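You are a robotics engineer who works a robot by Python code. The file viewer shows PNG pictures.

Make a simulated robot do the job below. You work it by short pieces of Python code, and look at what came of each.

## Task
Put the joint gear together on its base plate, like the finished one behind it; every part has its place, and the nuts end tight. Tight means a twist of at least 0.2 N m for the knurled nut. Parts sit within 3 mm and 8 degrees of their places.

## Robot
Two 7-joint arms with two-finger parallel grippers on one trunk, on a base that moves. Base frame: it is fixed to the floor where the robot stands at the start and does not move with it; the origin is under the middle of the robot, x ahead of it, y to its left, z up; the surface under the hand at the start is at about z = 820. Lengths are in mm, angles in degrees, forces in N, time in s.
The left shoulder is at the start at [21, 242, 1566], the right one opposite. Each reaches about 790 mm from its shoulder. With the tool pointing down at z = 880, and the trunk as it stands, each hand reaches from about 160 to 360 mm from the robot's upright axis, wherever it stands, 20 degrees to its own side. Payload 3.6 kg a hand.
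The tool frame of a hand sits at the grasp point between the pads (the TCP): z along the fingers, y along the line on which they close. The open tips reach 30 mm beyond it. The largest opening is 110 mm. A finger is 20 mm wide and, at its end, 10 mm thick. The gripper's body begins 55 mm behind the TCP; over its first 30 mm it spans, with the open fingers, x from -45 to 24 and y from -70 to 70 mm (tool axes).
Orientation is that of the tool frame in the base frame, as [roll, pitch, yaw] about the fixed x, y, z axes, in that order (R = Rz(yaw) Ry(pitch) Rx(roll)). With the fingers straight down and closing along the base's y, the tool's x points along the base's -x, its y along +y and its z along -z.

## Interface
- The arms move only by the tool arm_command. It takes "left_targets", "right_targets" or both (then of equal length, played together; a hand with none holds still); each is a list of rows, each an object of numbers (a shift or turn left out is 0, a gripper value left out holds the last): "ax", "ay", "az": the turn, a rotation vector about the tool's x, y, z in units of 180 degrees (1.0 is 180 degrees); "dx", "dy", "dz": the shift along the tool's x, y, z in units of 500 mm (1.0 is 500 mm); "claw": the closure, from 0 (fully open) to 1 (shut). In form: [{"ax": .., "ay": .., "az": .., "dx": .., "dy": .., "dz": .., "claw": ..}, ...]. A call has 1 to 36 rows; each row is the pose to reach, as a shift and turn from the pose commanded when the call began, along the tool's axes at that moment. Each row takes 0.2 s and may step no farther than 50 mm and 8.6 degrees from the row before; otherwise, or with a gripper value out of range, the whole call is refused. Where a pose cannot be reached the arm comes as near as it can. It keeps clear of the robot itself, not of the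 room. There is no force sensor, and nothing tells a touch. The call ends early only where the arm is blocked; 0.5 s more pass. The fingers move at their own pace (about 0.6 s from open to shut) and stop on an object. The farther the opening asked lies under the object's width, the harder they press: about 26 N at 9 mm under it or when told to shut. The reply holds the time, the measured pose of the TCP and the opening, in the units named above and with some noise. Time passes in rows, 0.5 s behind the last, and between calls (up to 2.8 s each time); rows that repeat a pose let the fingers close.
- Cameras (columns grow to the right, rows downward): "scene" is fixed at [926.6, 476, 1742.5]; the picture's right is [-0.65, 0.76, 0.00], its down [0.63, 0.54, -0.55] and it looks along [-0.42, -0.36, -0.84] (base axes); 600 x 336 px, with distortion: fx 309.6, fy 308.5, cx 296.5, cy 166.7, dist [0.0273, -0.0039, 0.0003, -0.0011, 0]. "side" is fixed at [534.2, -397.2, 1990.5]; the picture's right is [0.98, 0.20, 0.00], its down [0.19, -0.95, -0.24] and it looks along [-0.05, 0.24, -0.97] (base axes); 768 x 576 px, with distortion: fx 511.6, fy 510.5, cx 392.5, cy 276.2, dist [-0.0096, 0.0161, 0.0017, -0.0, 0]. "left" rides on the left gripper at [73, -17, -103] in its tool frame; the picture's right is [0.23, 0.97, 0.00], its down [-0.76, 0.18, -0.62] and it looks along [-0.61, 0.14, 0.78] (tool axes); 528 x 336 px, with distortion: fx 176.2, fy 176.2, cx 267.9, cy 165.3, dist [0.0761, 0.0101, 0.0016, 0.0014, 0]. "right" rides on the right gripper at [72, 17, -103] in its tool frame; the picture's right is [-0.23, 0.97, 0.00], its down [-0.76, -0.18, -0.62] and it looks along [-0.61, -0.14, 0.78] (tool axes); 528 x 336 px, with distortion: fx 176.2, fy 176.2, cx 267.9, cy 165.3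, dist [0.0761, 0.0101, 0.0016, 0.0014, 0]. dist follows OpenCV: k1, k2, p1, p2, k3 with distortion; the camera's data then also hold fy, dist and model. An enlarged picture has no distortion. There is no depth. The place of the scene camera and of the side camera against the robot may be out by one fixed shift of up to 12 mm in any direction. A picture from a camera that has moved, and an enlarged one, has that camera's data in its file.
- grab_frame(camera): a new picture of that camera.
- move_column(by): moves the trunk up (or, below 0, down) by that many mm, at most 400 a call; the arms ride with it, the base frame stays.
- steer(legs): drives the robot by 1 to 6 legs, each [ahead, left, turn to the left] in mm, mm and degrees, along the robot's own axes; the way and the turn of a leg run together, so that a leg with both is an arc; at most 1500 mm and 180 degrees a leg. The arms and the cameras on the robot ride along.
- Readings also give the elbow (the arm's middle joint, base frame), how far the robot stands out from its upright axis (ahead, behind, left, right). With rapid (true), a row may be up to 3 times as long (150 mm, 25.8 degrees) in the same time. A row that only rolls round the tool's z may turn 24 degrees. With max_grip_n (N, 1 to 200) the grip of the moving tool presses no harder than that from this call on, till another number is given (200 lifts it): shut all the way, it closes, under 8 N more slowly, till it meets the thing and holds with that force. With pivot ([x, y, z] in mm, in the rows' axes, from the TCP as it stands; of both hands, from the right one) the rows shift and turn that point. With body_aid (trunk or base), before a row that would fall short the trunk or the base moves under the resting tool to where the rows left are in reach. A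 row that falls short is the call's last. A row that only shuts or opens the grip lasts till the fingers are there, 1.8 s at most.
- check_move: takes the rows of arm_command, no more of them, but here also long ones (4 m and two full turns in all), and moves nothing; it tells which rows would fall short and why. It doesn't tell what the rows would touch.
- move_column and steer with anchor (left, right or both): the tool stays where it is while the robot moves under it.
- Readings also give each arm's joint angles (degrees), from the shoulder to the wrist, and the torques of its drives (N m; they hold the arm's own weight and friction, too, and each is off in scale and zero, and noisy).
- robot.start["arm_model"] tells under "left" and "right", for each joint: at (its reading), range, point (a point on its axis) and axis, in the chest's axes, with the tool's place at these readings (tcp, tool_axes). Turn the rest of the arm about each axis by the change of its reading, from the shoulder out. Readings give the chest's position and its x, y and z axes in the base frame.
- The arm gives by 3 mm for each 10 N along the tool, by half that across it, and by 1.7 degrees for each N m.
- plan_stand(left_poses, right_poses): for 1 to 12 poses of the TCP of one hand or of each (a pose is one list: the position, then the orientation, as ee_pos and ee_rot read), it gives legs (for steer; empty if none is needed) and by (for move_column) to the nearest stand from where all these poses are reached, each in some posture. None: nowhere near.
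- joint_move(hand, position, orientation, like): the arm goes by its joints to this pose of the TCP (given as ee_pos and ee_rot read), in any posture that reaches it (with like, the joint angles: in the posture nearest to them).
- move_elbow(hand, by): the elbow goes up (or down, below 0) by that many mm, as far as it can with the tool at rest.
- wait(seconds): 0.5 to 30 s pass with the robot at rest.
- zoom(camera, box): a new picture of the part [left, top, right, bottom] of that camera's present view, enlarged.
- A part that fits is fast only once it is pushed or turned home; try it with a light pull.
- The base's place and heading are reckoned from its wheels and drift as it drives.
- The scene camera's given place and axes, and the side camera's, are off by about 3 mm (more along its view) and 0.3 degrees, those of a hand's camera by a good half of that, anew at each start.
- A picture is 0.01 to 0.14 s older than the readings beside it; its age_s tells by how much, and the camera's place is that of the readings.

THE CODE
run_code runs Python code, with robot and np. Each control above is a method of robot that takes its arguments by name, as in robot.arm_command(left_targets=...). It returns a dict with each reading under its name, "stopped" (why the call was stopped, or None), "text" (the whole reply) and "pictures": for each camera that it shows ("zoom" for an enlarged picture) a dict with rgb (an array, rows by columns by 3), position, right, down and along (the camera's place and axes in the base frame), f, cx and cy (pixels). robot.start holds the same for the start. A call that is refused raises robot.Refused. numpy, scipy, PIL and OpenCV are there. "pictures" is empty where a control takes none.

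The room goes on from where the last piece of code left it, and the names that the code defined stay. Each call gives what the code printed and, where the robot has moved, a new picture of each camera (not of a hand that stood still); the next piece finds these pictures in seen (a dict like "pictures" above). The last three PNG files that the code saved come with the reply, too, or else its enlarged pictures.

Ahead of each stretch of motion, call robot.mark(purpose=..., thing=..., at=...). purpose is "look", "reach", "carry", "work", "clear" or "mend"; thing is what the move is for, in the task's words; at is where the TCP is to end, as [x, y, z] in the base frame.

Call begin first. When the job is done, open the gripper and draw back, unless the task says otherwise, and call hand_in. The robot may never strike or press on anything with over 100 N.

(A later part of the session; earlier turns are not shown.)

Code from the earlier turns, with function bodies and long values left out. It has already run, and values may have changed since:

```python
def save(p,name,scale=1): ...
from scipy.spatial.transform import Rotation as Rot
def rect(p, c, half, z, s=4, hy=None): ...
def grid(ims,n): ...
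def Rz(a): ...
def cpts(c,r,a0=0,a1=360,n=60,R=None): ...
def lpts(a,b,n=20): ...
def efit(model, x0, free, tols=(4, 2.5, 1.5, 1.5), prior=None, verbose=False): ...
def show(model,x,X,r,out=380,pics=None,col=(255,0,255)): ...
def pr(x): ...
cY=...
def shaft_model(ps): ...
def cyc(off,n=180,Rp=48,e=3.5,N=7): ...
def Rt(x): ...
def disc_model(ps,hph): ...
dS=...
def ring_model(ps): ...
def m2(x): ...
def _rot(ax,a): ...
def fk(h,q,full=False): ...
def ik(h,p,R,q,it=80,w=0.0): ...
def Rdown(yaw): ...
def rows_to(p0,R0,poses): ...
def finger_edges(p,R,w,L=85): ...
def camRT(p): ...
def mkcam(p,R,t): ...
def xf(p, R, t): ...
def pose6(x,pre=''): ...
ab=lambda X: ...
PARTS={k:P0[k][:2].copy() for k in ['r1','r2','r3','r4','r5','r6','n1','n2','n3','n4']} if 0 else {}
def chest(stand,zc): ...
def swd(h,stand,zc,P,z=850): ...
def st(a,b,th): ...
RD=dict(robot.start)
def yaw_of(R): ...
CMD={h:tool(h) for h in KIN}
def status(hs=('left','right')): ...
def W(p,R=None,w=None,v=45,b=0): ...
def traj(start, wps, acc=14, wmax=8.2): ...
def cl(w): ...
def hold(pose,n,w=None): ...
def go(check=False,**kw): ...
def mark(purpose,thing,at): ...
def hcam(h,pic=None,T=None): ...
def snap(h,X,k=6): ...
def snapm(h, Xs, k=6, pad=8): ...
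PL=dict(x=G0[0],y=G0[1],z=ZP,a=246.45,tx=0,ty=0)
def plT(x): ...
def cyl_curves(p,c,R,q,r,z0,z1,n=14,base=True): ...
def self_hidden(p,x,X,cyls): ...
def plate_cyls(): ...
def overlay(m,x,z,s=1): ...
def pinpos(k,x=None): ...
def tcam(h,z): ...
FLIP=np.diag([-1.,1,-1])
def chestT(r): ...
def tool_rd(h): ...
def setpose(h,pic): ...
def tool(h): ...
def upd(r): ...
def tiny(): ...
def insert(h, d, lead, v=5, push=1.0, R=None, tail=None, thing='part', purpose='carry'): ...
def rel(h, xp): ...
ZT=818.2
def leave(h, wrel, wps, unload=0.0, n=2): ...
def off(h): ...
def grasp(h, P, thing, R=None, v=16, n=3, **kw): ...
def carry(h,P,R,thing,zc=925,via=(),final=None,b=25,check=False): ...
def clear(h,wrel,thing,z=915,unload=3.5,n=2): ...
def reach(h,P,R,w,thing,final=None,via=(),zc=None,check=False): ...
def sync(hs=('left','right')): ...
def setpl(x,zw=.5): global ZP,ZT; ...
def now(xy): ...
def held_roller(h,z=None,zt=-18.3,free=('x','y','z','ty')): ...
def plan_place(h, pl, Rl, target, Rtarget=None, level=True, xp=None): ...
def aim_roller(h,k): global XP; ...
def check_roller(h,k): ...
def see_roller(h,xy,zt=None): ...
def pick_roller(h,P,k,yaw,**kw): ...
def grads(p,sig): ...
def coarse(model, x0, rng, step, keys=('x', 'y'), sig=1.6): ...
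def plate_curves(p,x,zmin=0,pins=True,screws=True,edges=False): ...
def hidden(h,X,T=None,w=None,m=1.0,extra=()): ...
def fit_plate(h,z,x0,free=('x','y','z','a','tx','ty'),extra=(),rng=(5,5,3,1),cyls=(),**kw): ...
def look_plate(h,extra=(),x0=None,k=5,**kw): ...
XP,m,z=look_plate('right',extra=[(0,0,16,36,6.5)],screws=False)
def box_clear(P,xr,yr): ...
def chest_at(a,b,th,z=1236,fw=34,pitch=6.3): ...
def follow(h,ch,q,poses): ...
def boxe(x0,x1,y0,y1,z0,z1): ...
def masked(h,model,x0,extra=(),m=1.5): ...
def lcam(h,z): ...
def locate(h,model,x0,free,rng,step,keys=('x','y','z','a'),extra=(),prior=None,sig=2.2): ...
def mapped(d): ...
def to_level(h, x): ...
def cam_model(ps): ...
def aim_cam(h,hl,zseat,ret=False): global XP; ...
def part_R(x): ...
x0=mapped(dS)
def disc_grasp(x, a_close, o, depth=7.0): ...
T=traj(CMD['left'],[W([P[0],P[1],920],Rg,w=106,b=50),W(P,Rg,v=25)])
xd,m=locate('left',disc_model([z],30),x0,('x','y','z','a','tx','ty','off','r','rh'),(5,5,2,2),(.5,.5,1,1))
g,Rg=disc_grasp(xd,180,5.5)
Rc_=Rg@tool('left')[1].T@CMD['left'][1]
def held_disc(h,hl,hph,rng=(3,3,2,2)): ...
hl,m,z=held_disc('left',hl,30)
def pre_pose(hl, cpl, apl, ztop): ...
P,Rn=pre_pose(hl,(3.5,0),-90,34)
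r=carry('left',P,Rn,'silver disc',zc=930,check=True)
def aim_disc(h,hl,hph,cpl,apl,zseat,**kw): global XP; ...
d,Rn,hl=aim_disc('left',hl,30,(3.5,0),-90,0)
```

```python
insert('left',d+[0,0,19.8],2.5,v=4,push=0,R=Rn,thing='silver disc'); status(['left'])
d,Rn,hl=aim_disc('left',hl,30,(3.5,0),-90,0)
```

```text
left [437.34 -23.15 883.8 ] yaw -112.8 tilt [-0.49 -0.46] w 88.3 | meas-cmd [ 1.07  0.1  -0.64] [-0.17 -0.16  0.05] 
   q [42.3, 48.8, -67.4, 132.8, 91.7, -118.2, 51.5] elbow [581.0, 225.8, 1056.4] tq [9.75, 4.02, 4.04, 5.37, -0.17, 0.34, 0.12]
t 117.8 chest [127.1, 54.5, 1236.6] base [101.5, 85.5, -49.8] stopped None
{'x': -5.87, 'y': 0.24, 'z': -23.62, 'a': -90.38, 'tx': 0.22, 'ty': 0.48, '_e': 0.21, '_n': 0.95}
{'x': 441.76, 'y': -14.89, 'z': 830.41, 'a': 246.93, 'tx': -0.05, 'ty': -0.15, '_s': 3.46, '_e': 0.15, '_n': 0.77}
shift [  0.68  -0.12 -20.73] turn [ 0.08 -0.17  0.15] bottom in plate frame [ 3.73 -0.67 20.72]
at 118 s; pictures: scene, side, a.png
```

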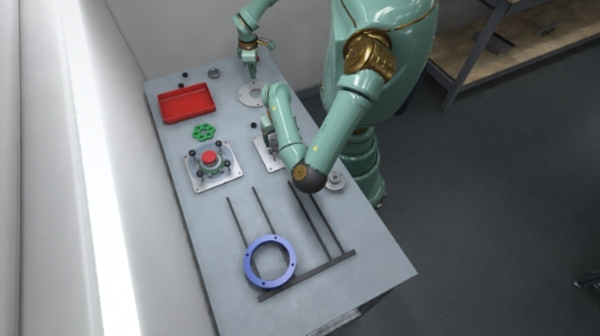

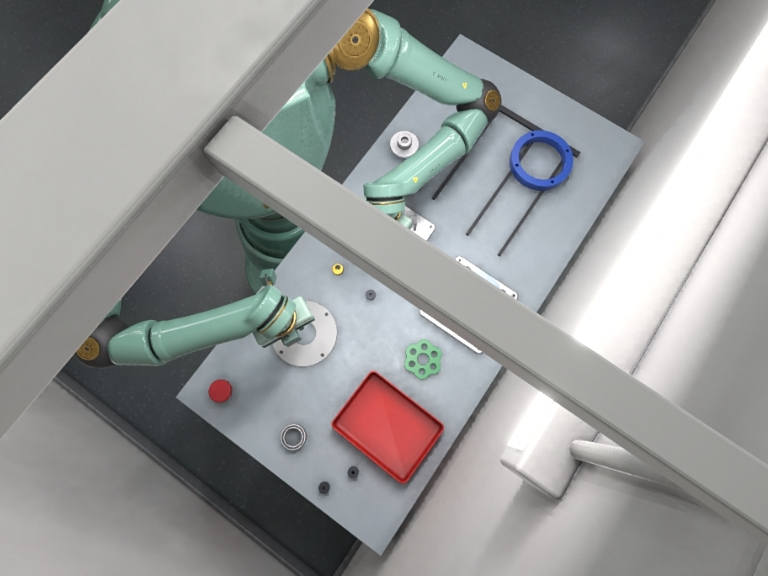

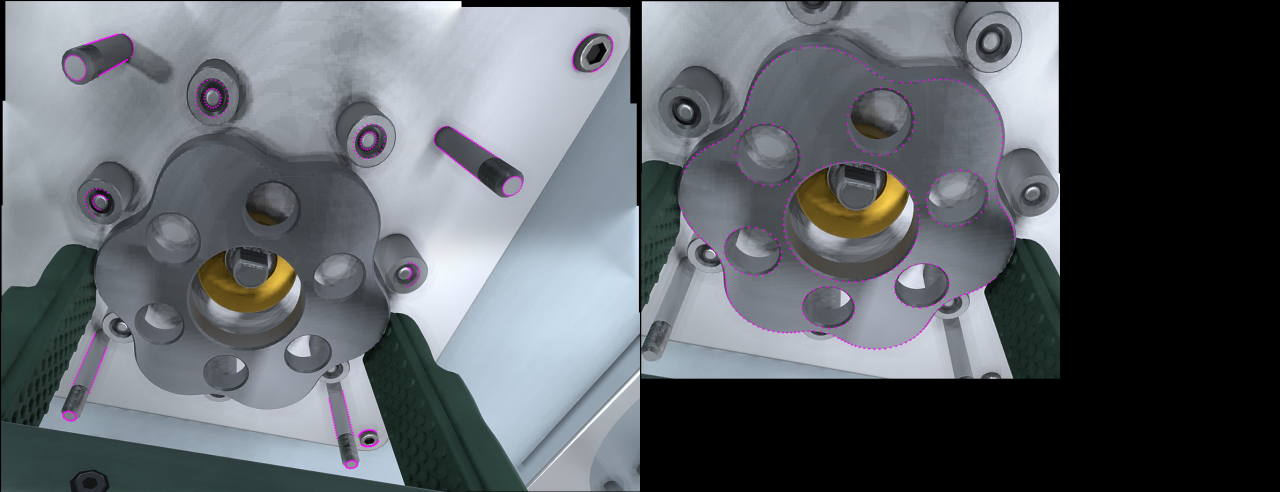

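```python
insert('left',d+[0,0,11.5],1.2,v=3,push=0,R=Rn,thing='silver disc'); status(['left'])
d,Rn,hl=aim_disc('left',hl,30,(3.5,0),-90,0)
```

```text
left [438.59 -24.9  875.16] yaw -112.8 tilt [-0.59 -0.49] w 88.3 | meas-cmd [ 1.63 -1.52 -0.05] [-0.27  0.12 -0.08] 
   q [41.1, 48.6, -67.3, 131.4, 89.7, -116.8, 49.6] elbow [580.0, 229.6, 1056.0] tq [9.85, 4.24, 4.24, 5.14, -0.14, 0.3, 0.08]
t 118.9 chest [127.1, 54.6, 1236.6] base [101.5, 85.5, -49.8] stopped None
{'x': -6.44, 'y': 0.23, 'z': -23.63, 'a': -90.34, 'tx': 0.22, 'ty': -5.77, '_e': 0.16, '_n': 0.96}
{'x': 441.28, 'y': -16.06, 'z': 830.78, 'a': 246.96, 'tx': -0.12, 'ty': -0.09, '_s': 3.49, '_e': 0.14, '_n': 0.68}
shift [ -2.21  -2.38 -12.51] turn [ 5.82 -2.65  0.11] bottom in plate frame [ 4.06  1.05 11.73]
at 119 s; pictures: scene, left, side, a.png
```

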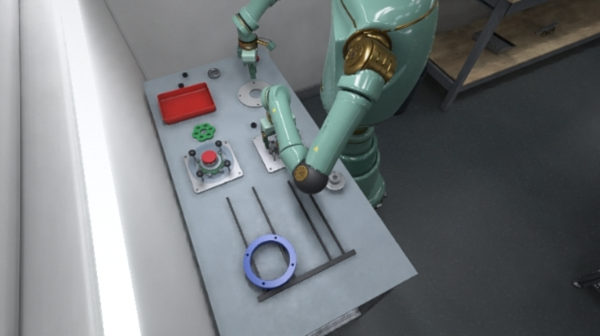

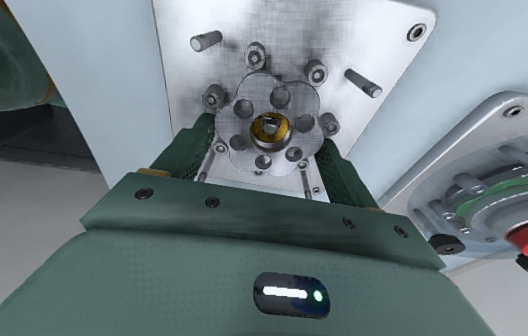

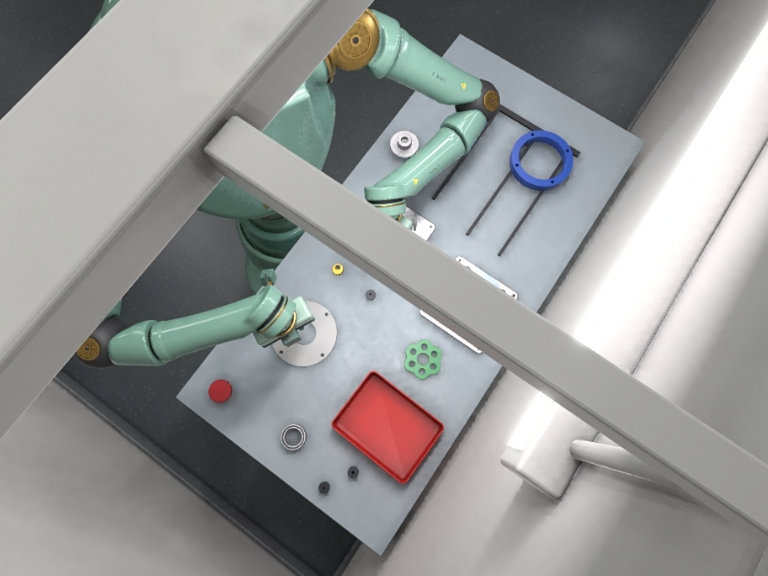

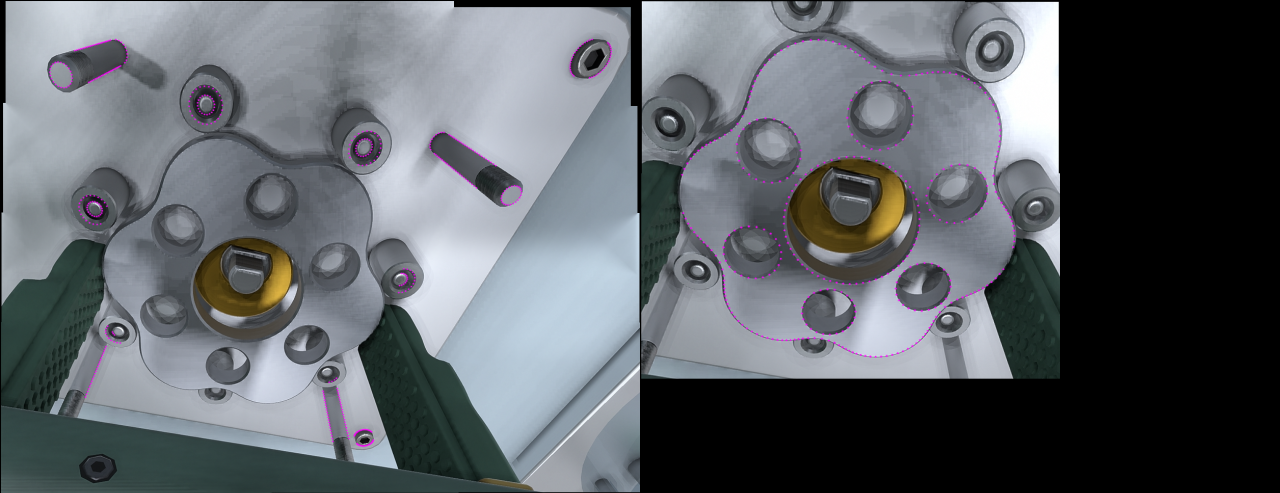

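```python
def pivot_move(h,Pw,shift,rv):
    # turn the tool by rv (deg, base axes) about the point Pw and shift it; gives the new commanded pose
    p,R=tool(h); dR=Rot.from_rotvec(np.radians(rv)).as_matrix(); d=Pw+shift+dR@(p-Pw)-p
    return CMD[h][0]+d,dR@CMD[h][1]
c,Rp=plT(XP); p,R=tool('left'); Pw=p+R@FLIP@(np.array([hl['x'],hl['y'],hl['z']])-4.5*part_R(hl)[:,2])
print(Rp.T@(Pw-c))
pn,Rn=pivot_move('left',Pw,Rp@[-.2,-.8,-1.0],np.array([5.82,-2.65,0])*.9)
mark('mend','silver disc',pn)
go(left=traj(CMD['left'],[W(pn,Rn,v=2)],acc=4,wmax=2.5)); status(['left'])
d,Rn,hl=aim_disc('left',hl,30,(3.5,0),-90,0)
```

```text
[ 3.56  1.07 16.2 ]
left [436.21 -26.51 873.36] yaw -112.8 tilt [2.1  5.13] w 88.3 | meas-cmd [ 1.07 -1.08 -0.14] [ 0.12 -0.18 -0.08] 
   q [46.1, 44.7, -72.5, 128.7, 96.4, -125.1, 57.8] elbow [580.2, 205.2, 1055.5] tq [11.27, 3.6, 4.08, 5.26, -0.04, 0.29, 0.14]
t 121.5 chest [127.2, 54.6, 1236.6] base [101.5, 85.5, -49.8] stopped None
{'x': -6.43, 'y': 0.24, 'z': -23.61, 'a': -90.34, 'tx': 0.23, 'ty': -6.15, '_e': 0.23, '_n': 0.93}
{'x': 441.9, 'y': -15.61, 'z': 830.65, 'a': 246.95, 'tx': 0.01, 'ty': -0.09, '_s': 3.51, '_e': 0.22, '_n': 0.7}
shift [  0.71  -0.49 -10.93] turn [ 0.62 -0.12  0.09] bottom in plate frame [ 3.66 -0.74 10.83]
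at 122 s; pictures: scene, left, side, a.png
```

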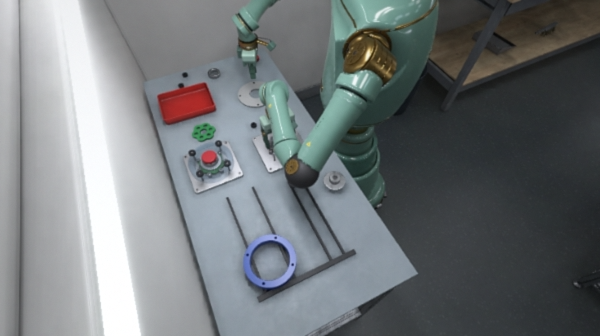

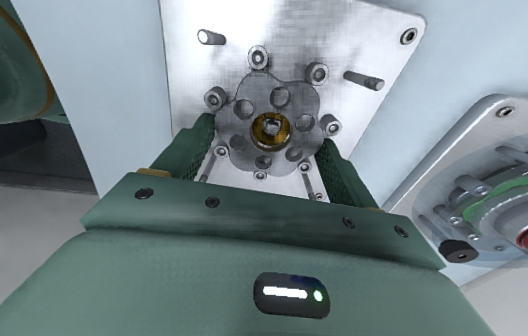

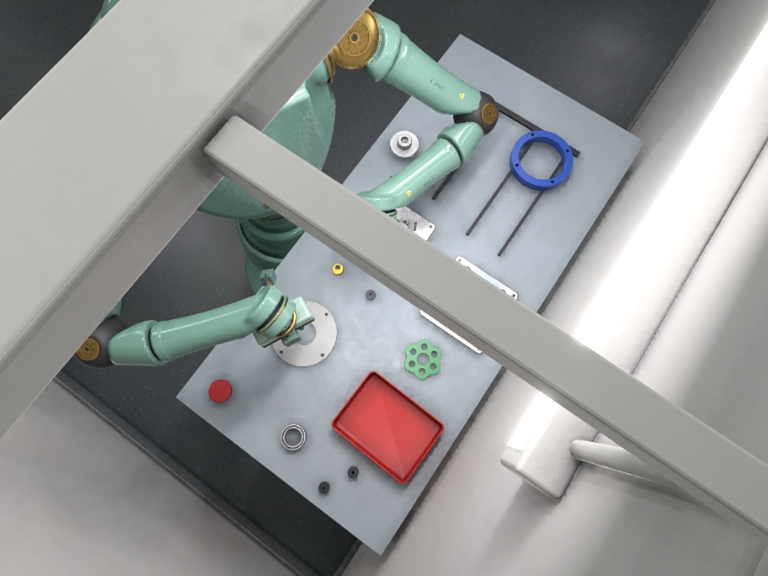

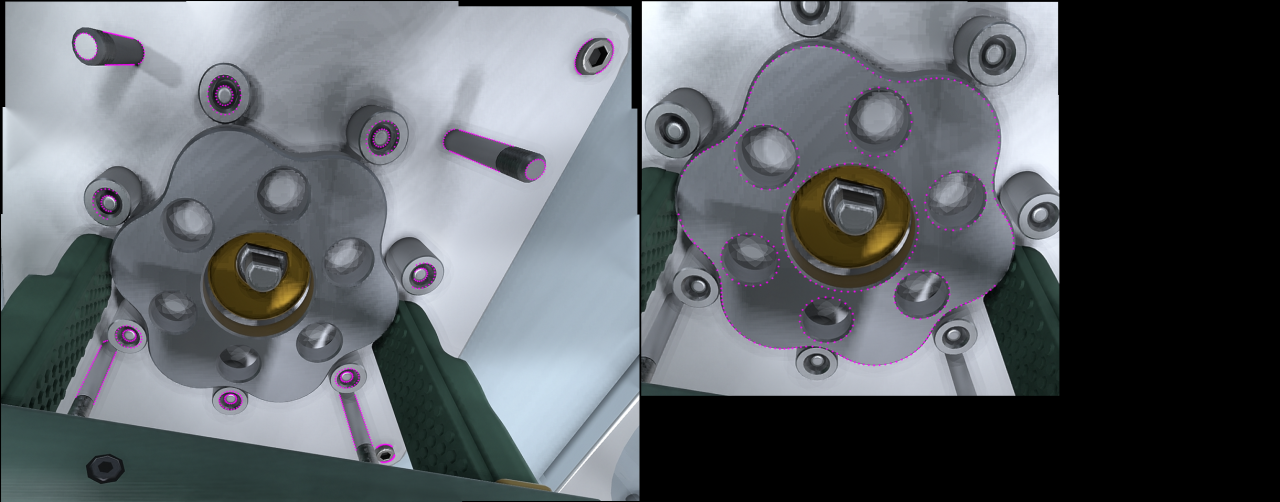

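```python
c,Rp=plT(XP)
insert('left',Rp@np.array([-.1,.25,-10.85]),0.8,v=2.5,push=3.0,thing='silver disc'); status(['left'])
d,Rn,hl=aim_disc('left',hl,30,(3.5,0),-90,0)
```

```text
left [436.23 -25.66 862.92] yaw -112.7 tilt [2.07 4.91] w 88.3 | meas-cmd [ 0.8  -0.22  3.26] [-0.1  -0.17  0.05] 
   q [44.4, 44.5, -72.3, 127.4, 93.6, -123.5, 55.6] elbow [578.7, 207.5, 1049.6] tq [9.25, 3.64, 2.15, 4.62, -0.05, 0.04, 0.26]
t 123.1 chest [126.5, 55.2, 1236.8] base [101.5, 85.5, -49.8] stopped None
{'x': -6.43, 'y': 0.24, 'z': -23.62, 'a': -90.33, 'tx': 0.24, 'ty': -6.11, '_e': 0.23, '_n': 0.94}
{'x': 441.57, 'y': -14.93, 'z': 830.3, 'a': 247.11, 'tx': -0.04, 'ty': -0.08, '_s': 3.44, '_e': 0.27, '_n': 0.69}
shift [ 0.42 -0.66 -0.82] turn [ 0.79 -0.1   0.12] bottom in plate frame [ 3.48 -0.5   0.71]
at 123 s; pictures: scene, left, side, a.png
```

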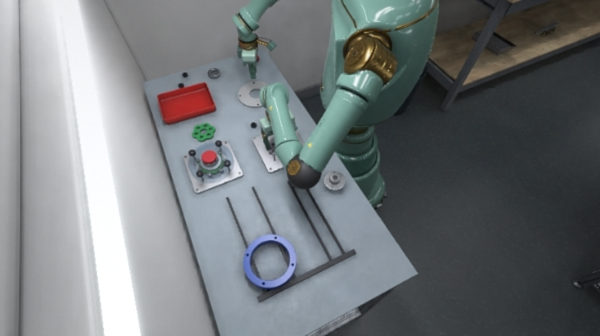

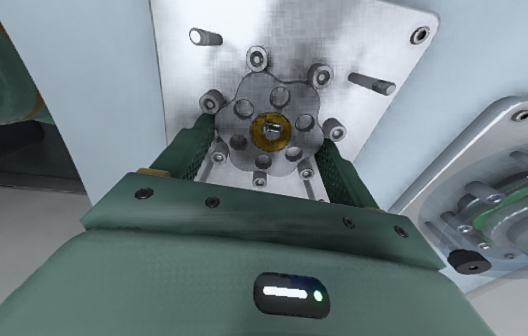

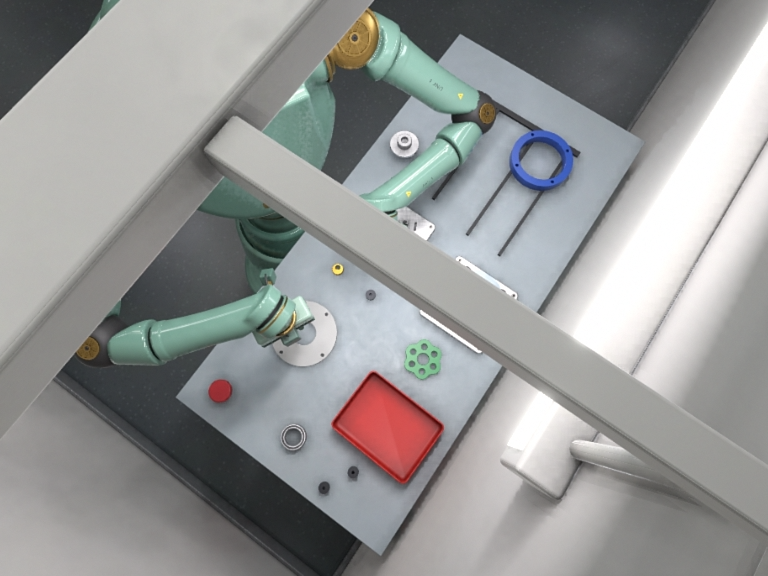

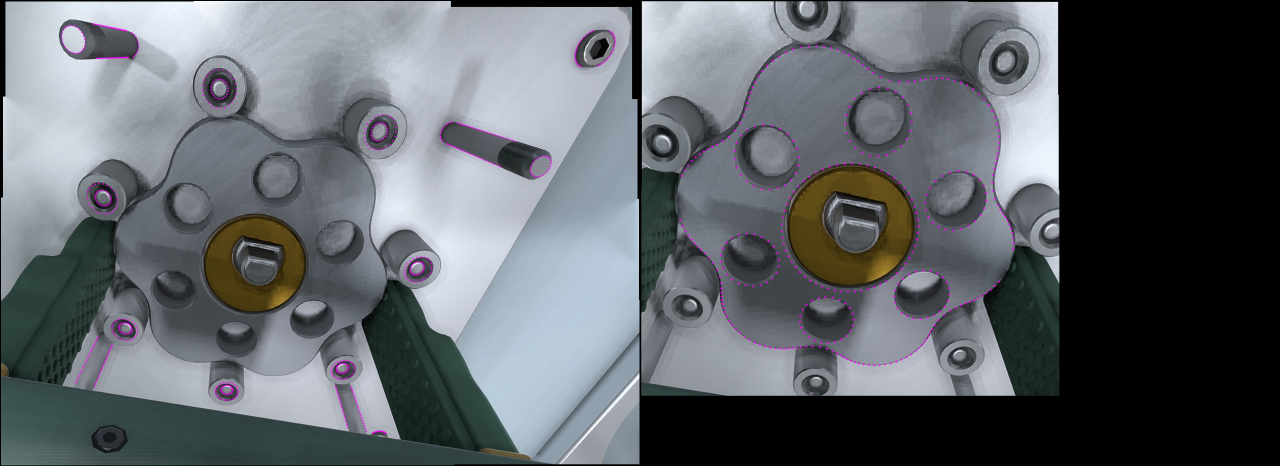

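```python
p,R=CMD['left']; mark('clear','silver disc',[p[0],p[1],955])
go(left=leave('left',98,[W([p[0],p[1],892],R,v=20,b=8),W([p[0]+2,p[1]+6,955],Rdown(-112.7),v=35)],unload=3))
XP,m,z=look_plate('left'); pr(XP); c,Rp=plT(XP); zp=xf(z,Rp.T,-Rp.T@c)
x0=dict(hl); x0.update(x=3.5,y=0,z=9,a=90,tx=0,ty=0)
xs=efit(disc_model([zp],30),x0,('x','y','z','a','tx','ty'),(5,3,2,1.5)); pr(xs)
save(rect(zp,[0,0],62,9,5),'a.png'); status(['left'])
```

```text
{'x': 442.58, 'y': -15.78, 'z': 830.55, 'a': 247.07, 'tx': -0.06, 'ty': -0.15, '_s': 3.68, '_e': 0.19, '_n': 0.71}
{'x': 3.73, 'y': -0.44, 'z': 8.78, 'a': 89.86, 'off': 7.67, 'r': 17.51, 'Rh': 27.5, 'rh': 7.63, 'dh': 0.0, 'tx': 0.1, 'ty': -0.09, '_s': 2.27, '_e': 0.14, '_n': 0.98}
left [438.02 -17.81 954.13] yaw -112.7 tilt [0.33 0.08] w 98.3 | meas-cmd [ 0.6   1.62 -0.87] [ 0.08 -0.33 -0.03] 
   q [55.6, 51.0, -68.8, 140.5, 109.9, -126.4, 64.1] elbow [607.5, 210.5, 1102.0] tq [10.72, 3.06, 3.57, 3.73, -0.05, 0.16, 0.17]
t 124.9 chest [126.9, 54.8, 1237.1] base [101.5, 85.5, -49.8] stopped None
at 125 s; pictures: scene, left, side, a.png
```

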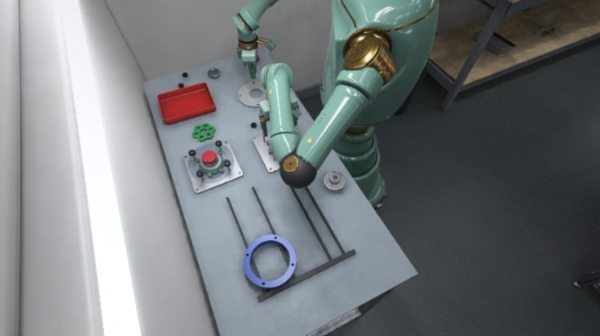

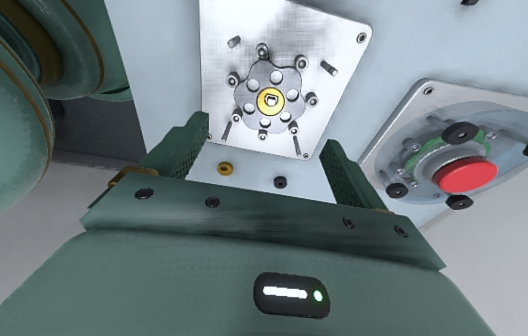

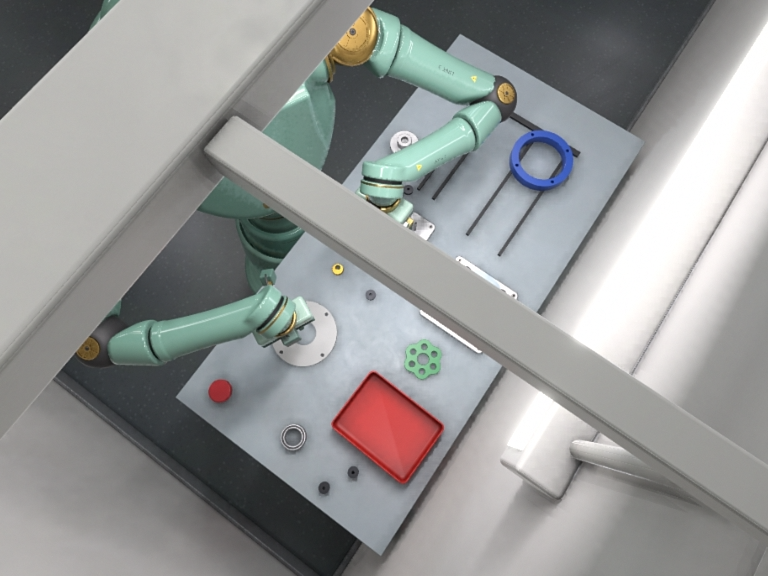

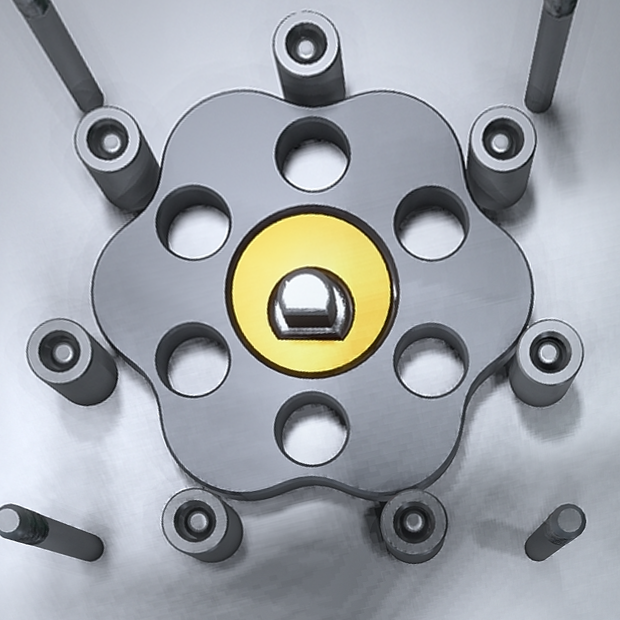

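```python
setpl(XP,.3); PL.update(x=442,y=-15.3,a=247.03)
mark('reach','upper cam',[*now(PARTS['camY']),ZT+32])
r=upd(robot.steer(legs=[[0,0,37]])); print(r['text'][:300] if r['stopped'] else 'steer ok')
sync(); status()
XP,m,z=look_plate('right',rng=(10,10,2,1.5)); pr(XP); save(overlay(m,XP,z,500/z['rgb'].shape[1]),'a.png')
```

```text
steer ok
left [435.5  193.37 956.04] yaw -77.7 tilt [0.07 0.34] w 98.3 | meas-cmd [0.35 1.28 0.72] [0. 0. 0.] 
   q [55.8, 50.9, -68.9, 140.4, 110.2, -126.5, 64.1] elbow [447.2, 479.7, 1103.4] tq [10.59, 2.74, 3.74, 3.55, -0.05, 0.19, 0.21]
right [ 477.33 -111.84  944.46] yaw -13.3 tilt [-0.09  0.06] w 23.8 | meas-cmd [-0.14 -0.32  0.03] [0. 0. 0.] 
   q [70.6, 28.9, -78.3, 108.7, 108.4, -118.0, 114.8] elbow [318.4, -352.0, 1117.9] tq [13.43, -1.56, 8.28, 3.02, 0.19, -0.03, 0.18]
t 127.3 chest [139.2, 75.4, 1236.8] base [99.8, 84.3, -14.8] stopped None
{'x': 440.03, 'y': -21.14, 'z': 830.71, 'a': 246.21, 'tx': -0.02, 'ty': -0.1, '_s': 3.71, '_e': 0.14, '_n': 0.77}
at 127 s; pictures: scene, right, left, side, a.png
```

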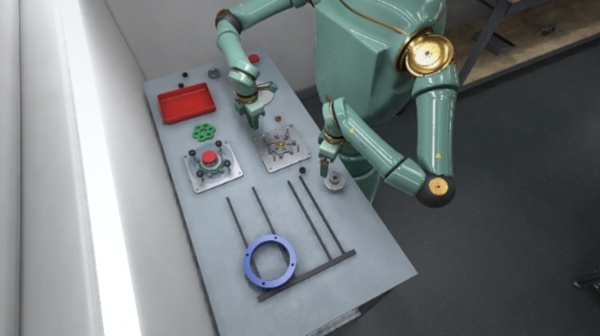

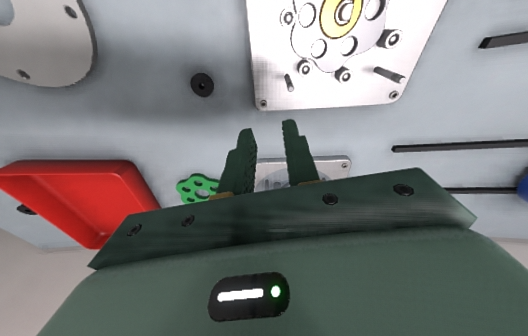

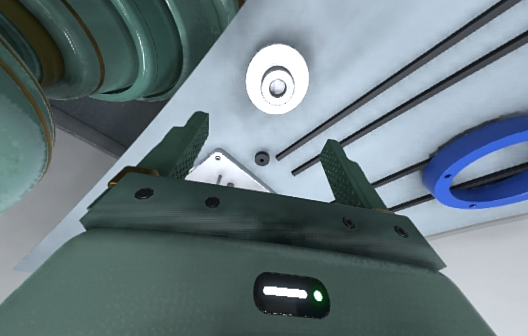

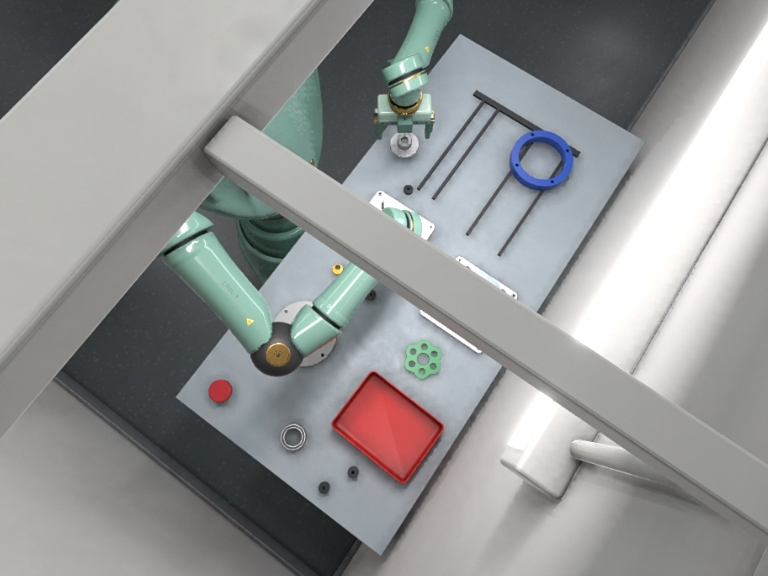

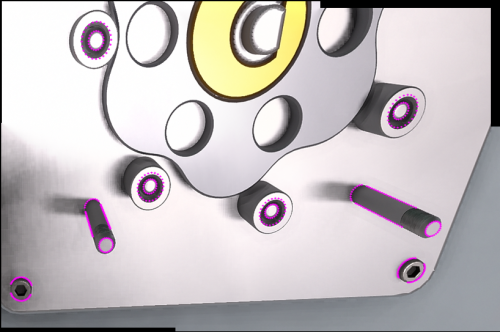

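```python
setpl(XP,.3)
x0=mapped(cY); x0.update(h=8.2,Ro=13.0,tx=0,ty=0,z=ZT+9); q=np.array([x0['x'],x0['y']]); Rg=Rdown(-15)
r=reach('right',[*q,ZT+32+28],Rg,44,'upper cam',zc=920,check=True); assert 'every row' in r['text']
reach('right',[*q,ZT+32+28],Rg,44,'upper cam',zc=920,final=[*q,ZT+32]); status(['right'])
z=snap('right',[*q,ZT+6],6)
xy_,m=locate('right',cam_model([z]),x0,('x','y','a','R','r','fl','e','Ro'),(5,5,2),(.4,.4,1),keys=('x','y','a')); pr(x0); pr(xy_)
save(show(m,xy_,[xy_['x'],xy_['y'],ZT+6],18,450)[0],'a.png')
```

```text
7 rows: every row is in reach
right [ 339.46 -127.63  878.78] yaw -15.0 tilt [-0.05 -0.21] w 43.8 | meas-cmd [-1.78 -0.01  0.22] [-0.21  0.05 -0.03] 
   q [56.5, 42.3, -86.4, 132.2, 89.6, -112.7, 125.5] elbow [236.4, -394.6, 1076.5] tq [9.78, 0.13, 6.47, 4.41, 0.29, -0.07, 0.19]
t 129.1 chest [139.2, 75.2, 1236.4] base [99.8, 84.3, -14.9] stopped None
{'x': 341.24, 'y': -127.62, 'z': 827.57, 'R': 12.41, 'r': 6.25, 'fl': 4.28, 'a': -83.04, 'e': -3.53, 'z0': 817.44, 'h': 8.2, 'Ro': 13.0, 'tx': 0.0, 'ty': 0.0}
{'x': 340.52, 'y': -128.01, 'z': 827.57, 'R': 12.47, 'r': 6.33, 'fl': 4.39, 'a': -82.88, 'e': -3.72, 'z0': 817.44, 'h': 8.2, 'Ro': 13.2, 'tx': 0.0, 'ty': 0.0, '_s': 2.02, '_e': 0.17, '_n': 0.95}
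at 129 s; pictures: scene, right, side, a.png
```

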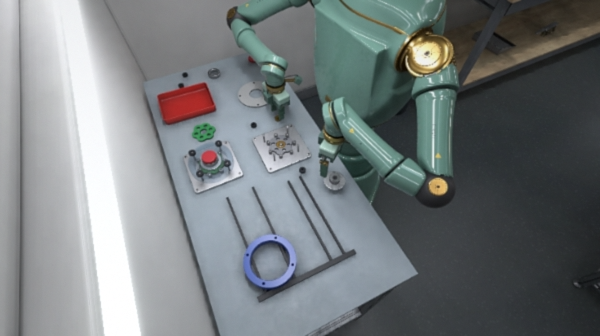

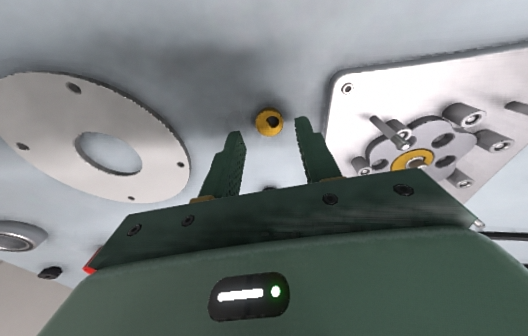

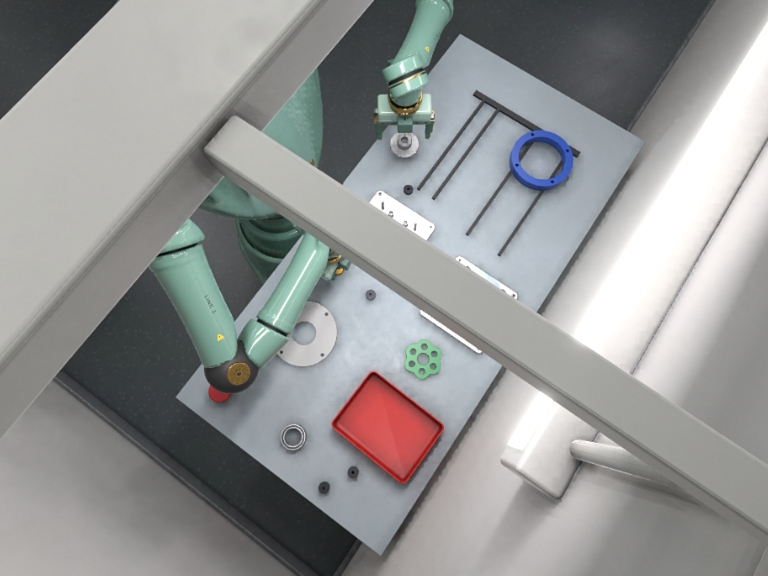

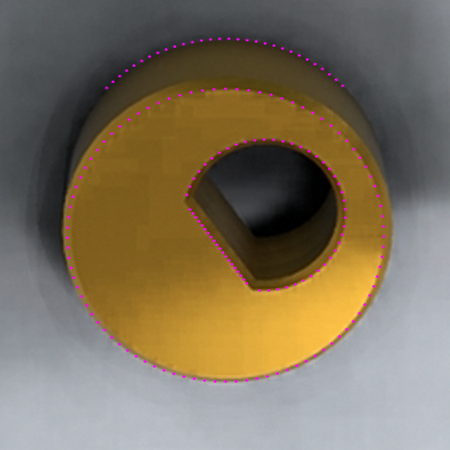

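```python
XP,m,z=look_plate('right',rng=(3,3,3,1)); pr(XP)
xy_.update(z=XP['z']-3,e=-3.5,R=12.35,r=6.3,fl=4.36,Ro=13.05)
z=snap('right',[*q,ZT+6],6); xy_,m=locate('right',cam_model([z]),xy_,('x','y','a','R','r','fl','Ro'),(2,2,1),(.3,.3,1),keys=('x','y','a')); pr(xy_)
grasp('right',[xy_['x'],xy_['y'],xy_['z']-9+32.3],'upper cam'); status(['right'])
assert 23<RD['right_gripper_width']<27.5
XP,m,z=look_plate('right',rng=(3,3,3,1)); pr(XP)
p,R=tool('right'); z=lcam('right',snap('right',p+R@[0,0,26],6)); hl0=to_level('right',dict(xy_,z=XP['z']-3))
hl,m=locate('right',cam_model([z]),hl0,('x','y','a'),(3,3,2),(.3,.3,1),keys=('x','y','a')); pr(hl0); pr(hl)
h2=efit(m,hl,('x','y','z','a'),(2,1.5)); pr(h2)
save(show(m,hl,[0,0,-26],20,400)[0],'a.png')
```

```text
{'x': 438.96, 'y': -21.9, 'z': 831.08, 'a': 246.11, 'tx': -0.01, 'ty': -0.02, '_s': 3.28, '_e': 0.17, '_n': 0.52}
{'x': 340.31, 'y': -127.84, 'z': 828.08, 'R': 12.4, 'r': 6.4, 'fl': 4.22, 'a': -82.77, 'e': -3.5, 'z0': 817.44, 'h': 8.2, 'Ro': 13.13, 'tx': 0.0, 'ty': 0.0, '_s': 1.94, '_e': 0.34, '_n': 0.96}
grip 24.4 at [ 341.13 -128.71  851.92]
right [ 341.13 -128.71  851.92] yaw -15.1 tilt [ 0.01 -0.17] w 24.4 | meas-cmd [-0.96 -0.88  0.76] [-0.17 -0.01 -0.07] 
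   q [52.9, 42.1, -86.7, 128.6, 84.0, -109.1, 121.1] elbow [228.1, -391.0, 1060.6] tq [8.63, -0.81, 6.11, 4.53, 0.14, -0.06, 0.16]
t 131.3 chest [139.1, 75.2, 1236.4] base [99.8, 84.3, -14.9] stopped None
{'x': 439.3, 'y': -21.42, 'z': 831.23, 'a': 246.18, 'tx': 0.01, 'ty': -0.06, '_s': 3.22, '_e': 0.21, '_n': 0.58}
{'x': -1.04, 'y': 0.7, 'z': -23.68, 'R': 12.4, 'r': 6.4, 'fl': 4.22, 'a': -67.7, 'e': -3.5, 'z0': 817.44, 'h': 8.2, 'Ro': 13.13, 'tx': 0.17, 'ty': 0.05, '_s': 1.94, '_e': 0.34, '_n': 0.96}
{'x': -0.73, 'y': -0.36, 'z': -23.68, 'R': 12.4, 'r': 6.4, 'fl': 4.22, 'a': -68.2, 'e': -3.5, 'z0': 817.44, 'h': 8.2, 'Ro': 13.13, 'tx': 0.17, 'ty': 0.05, '_s': 1.76, '_e': 0.32, '_n': 0.78}
{'x': -0.38, 'y': -0.39, 'z': -24.42, 'R': 12.4, 'r': 6.4, 'fl': 4.22, 'a': -66.37, 'e': -3.5, 'z0': 817.44, 'h': 8.2, 'Ro': 13.13, 'tx': 0.17, 'ty': 0.05, '_s': 1.76, '_e': 0.26, '_n': 0.78}
at 131 s; pictures: scene, right, side, a.png
```

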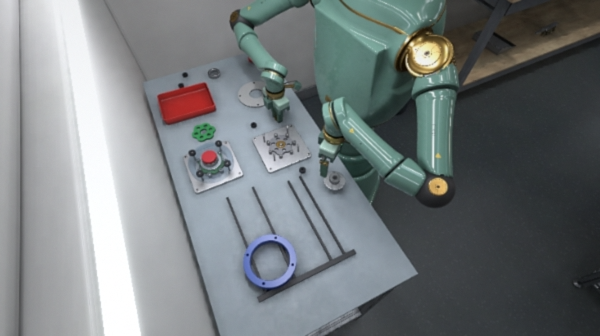

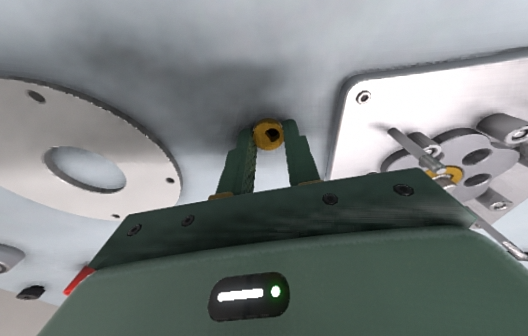

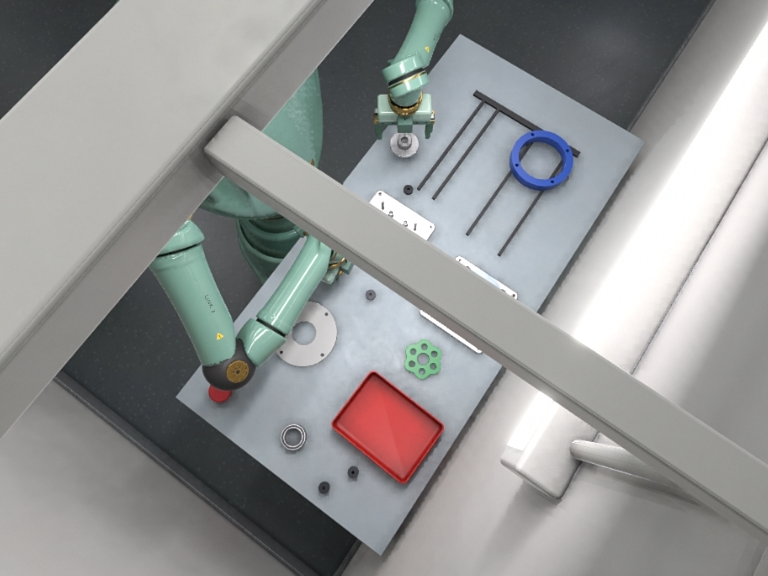

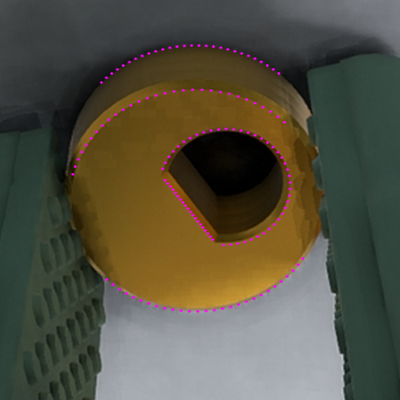

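```python
hl.update(x=-.6,y=-.37,z=-23.85,a=-67.5,tx=0,ty=0)
P,Rn=pre_pose(hl,(-3.5,0),180,32.5); print(P,yaw_of(Rn))
r=carry('right',P,Rn,'upper cam',check=True); assert 'every row' in r['text']
carry('right',P,Rn,'upper cam',final=P-[0,0,14.5]); status(['right'])
def aim_cam2(h,hl,zseat):
    global XP
    XP,m,z=look_plate(h,extra=[(0,0,22,33,13.5)],cyls=[(np.array([3.5,0,0]),44,0,9)]); pr(XP)
    p,R=tool(h); zl=lcam(h,snap(h,p+R@[0,0,26],6))
    hl2,mh=locate(h,cam_model([zl]),hl,('x','y','a'),(1.5,1.5,2),(.3,.3,1),keys=('x','y','a')); pr({k:hl2[k] for k in('x','y','z','a','tx','ty','_e','_n')})
    Rl=part_R(hl2); pl=np.array([hl2['x'],hl2['y'],hl2['z']])+Rl@[hl2['e'],0,-9]
    c,Rp=plT(XP); d,Rn,rv=plan_place(h,pl,Rl,c+[0,0,zseat],Rtarget=XP['a']-180,level=False,xp=XP)
    print('shift',d,'turn',rv,'hole bottom in plate frame',Rp.T@(p+R@FLIP@pl-c))
    save(grid([overlay(m,XP,z,500/z['rgb'].shape[1]),show(mh,hl2,[0,0,-28],20,380)[0]],2),'a.png')
    return d,Rn,hl2
d,Rn,hl2=aim_cam2('right',hl,9)
```

```text
[440.76 -17.76 886.92] 133.70782741410483
24 rows: every row is in reach
right [442.06 -19.17 885.96] yaw 133.3 tilt [-0.12 -0.02] w 24.4 | meas-cmd [ 1.3  -1.41 -0.96] [-0.02  0.12 -0.38] 
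   q [51.0, 13.7, -71.7, 106.6, 97.0, -132.5, -19.5] elbow [304.7, -266.4, 1024.6] tq [11.41, -4.64, 7.04, 4.64, 0.11, 0.01, 0.16]
t 136.6 chest [139.1, 75.4, 1236.8] base [99.8, 84.3, -14.9] stopped None
{'x': 439.46, 'y': -20.31, 'z': 830.09, 'a': 246.13, 'tx': -0.01, 'ty': 0.06, '_s': 3.47, '_e': 0.2, '_n': 0.78}
{'x': -0.65, 'y': -0.34, 'z': -23.85, 'a': -66.51, 'tx': 0.0, 'ty': 0.0, '_e': 0.26, '_n': 0.79}
shift [ -1.81   2.32 -14.02] turn [ 0.    0.   -0.68] hole bottom in plate frame [ 1.4   2.61 23.02]
at 137 s; pictures: scene, right, side, a.png
```

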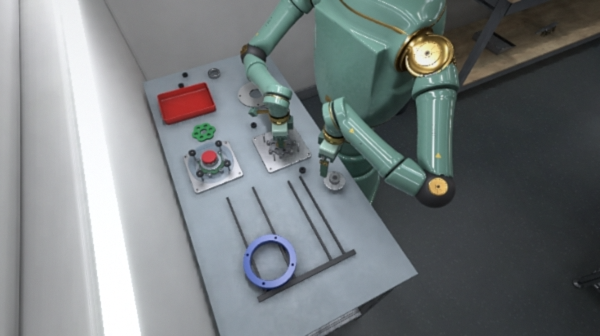

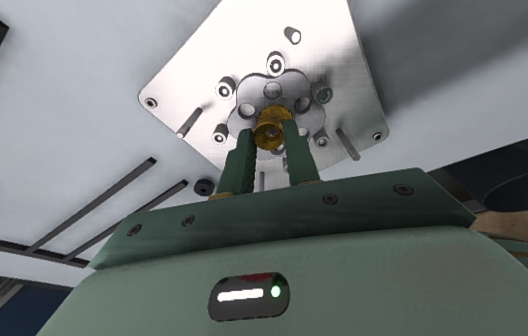

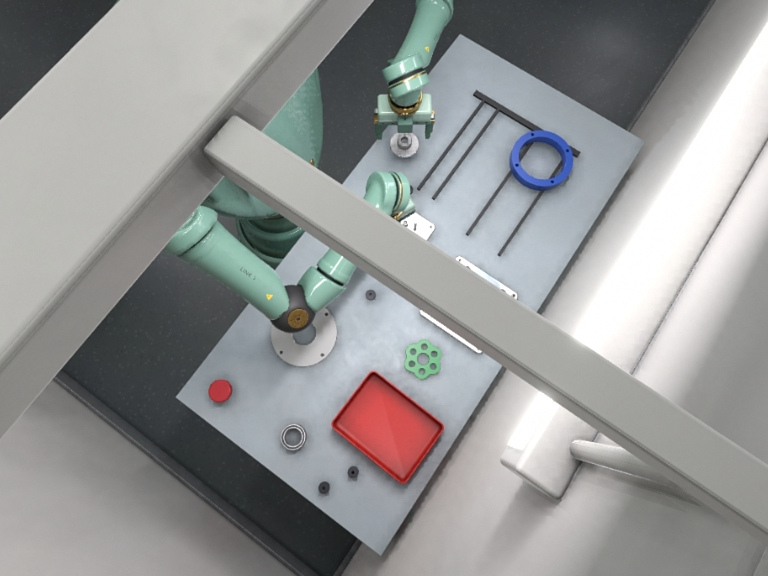

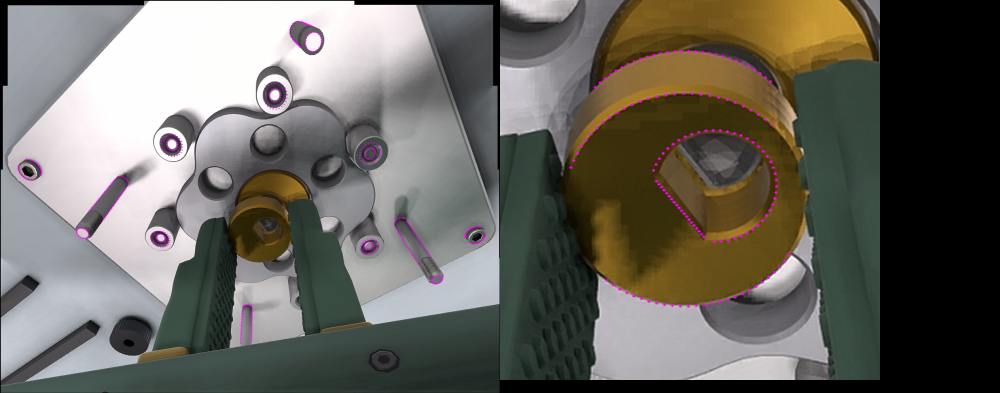

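```python
insert('right',np.array([.85*d[0],.85*d[1],d[2]+10.8]),2.2,v=4,push=0,R=Rz(.3)@Rn,thing='upper cam'); status(['right'])
d,Rn,hl2=aim_cam2('right',hl,9)
```

```text
right [438.75 -16.77 882.63] yaw 133.4 tilt [-0.03  0.01] w 24.4 | meas-cmd [-0.48 -0.98 -1.07] [0.01 0.03 0.06] 
   q [50.6, 13.5, -72.0, 106.6, 96.4, -132.3, -19.4] elbow [303.3, -264.9, 1018.0] tq [11.11, -3.98, 6.75, 5.02, 0.08, -0.02, 0.16]
t 137.3 chest [139.1, 75.3, 1236.8] base [99.8, 84.3, -14.9] stopped None
{'x': 438.44, 'y': -20.17, 'z': 829.25, 'a': 246.2, 'tx': -0.02, 'ty': -0.05, '_s': 3.45, '_e': 0.21, '_n': 0.78}
{'x': -0.65, 'y': -0.35, 'z': -23.85, 'a': -66.38, 'tx': 0.0, 'ty': 0.0, '_e': 0.26, '_n': 0.76}
shift [  0.43   0.03 -11.53] turn [ 0.    0.   -0.82] hole bottom in plate frame [ 0.19 -0.31 20.53]
at 137 s; pictures: scene, side, a.png
```

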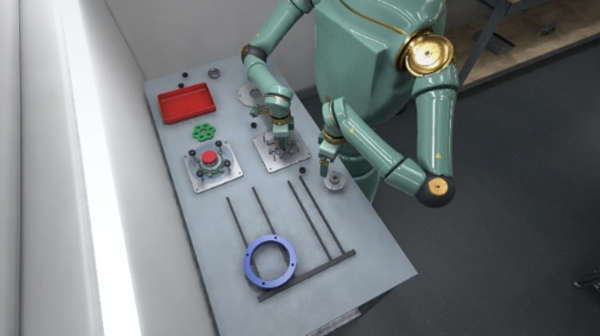

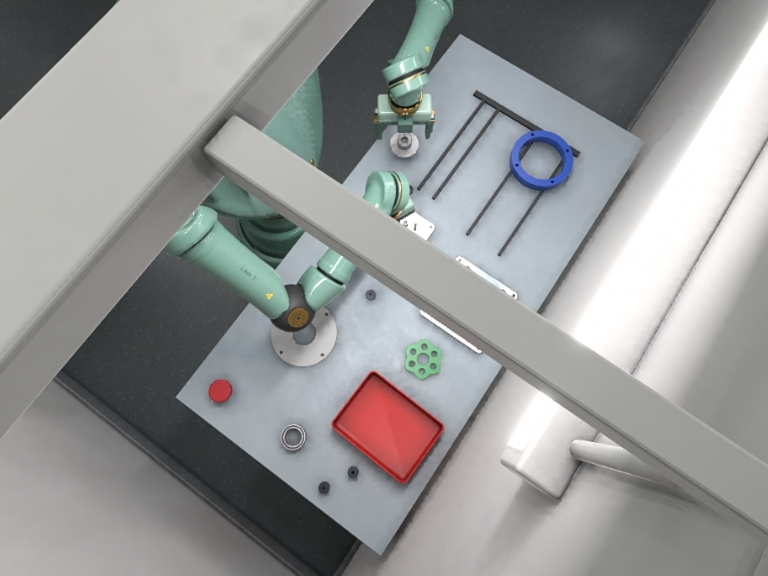

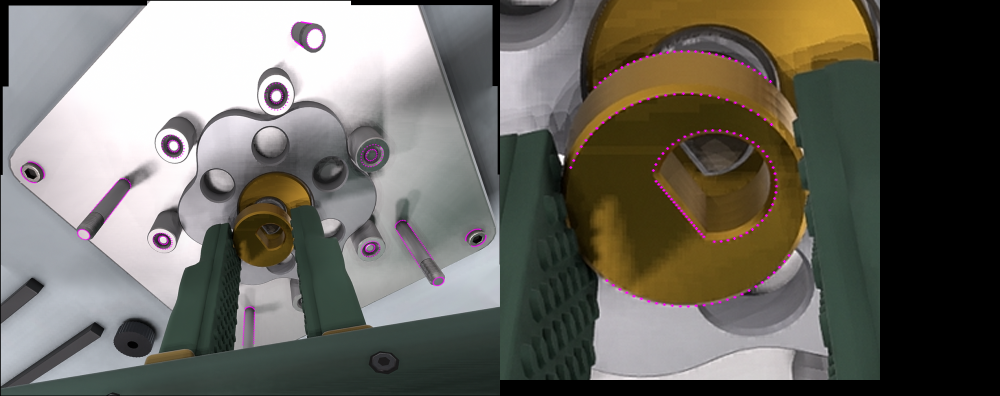

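```python
insert('right',np.array([.1,0,d[2]]),1.0,v=3,push=3.5,thing='upper cam'); status(['right'])
d,Rn,hl2=aim_cam2('right',hl,9)
```

```text
right [440.5  -16.49 873.77] yaw 133.4 tilt [ 0.05 -0.18] w 24.5 | meas-cmd [ 1.18 -0.7   5.1 ] [-0.18 -0.05  0.05] 
   q [48.5, 13.0, -71.2, 105.1, 93.4, -131.5, -21.9] elbow [294.1, -261.4, 1010.9] tq [7.95, -4.46, 4.35, 3.3, 0.22, 0.42, 0.13]
t 138.7 chest [138.4, 75.0, 1237.2] base [99.8, 84.2, -14.9] stopped None
{'x': 439.48, 'y': -20.26, 'z': 831.68, 'a': 246.16, 'tx': -0.07, 'ty': -0.0, '_s': 3.35, '_e': 0.21, '_n': 0.75}
{'x': -0.62, 'y': -0.26, 'z': -23.85, 'a': -67.9, 'tx': 0.0, 'ty': 0.0, '_e': 0.35, '_n': 0.81}
shift [-0.26 -0.21 -0.25] turn [0.   0.   0.67] hole bottom in plate frame [-0.27  0.11  9.25]
at 139 s; pictures: scene, right, side, a.png
```

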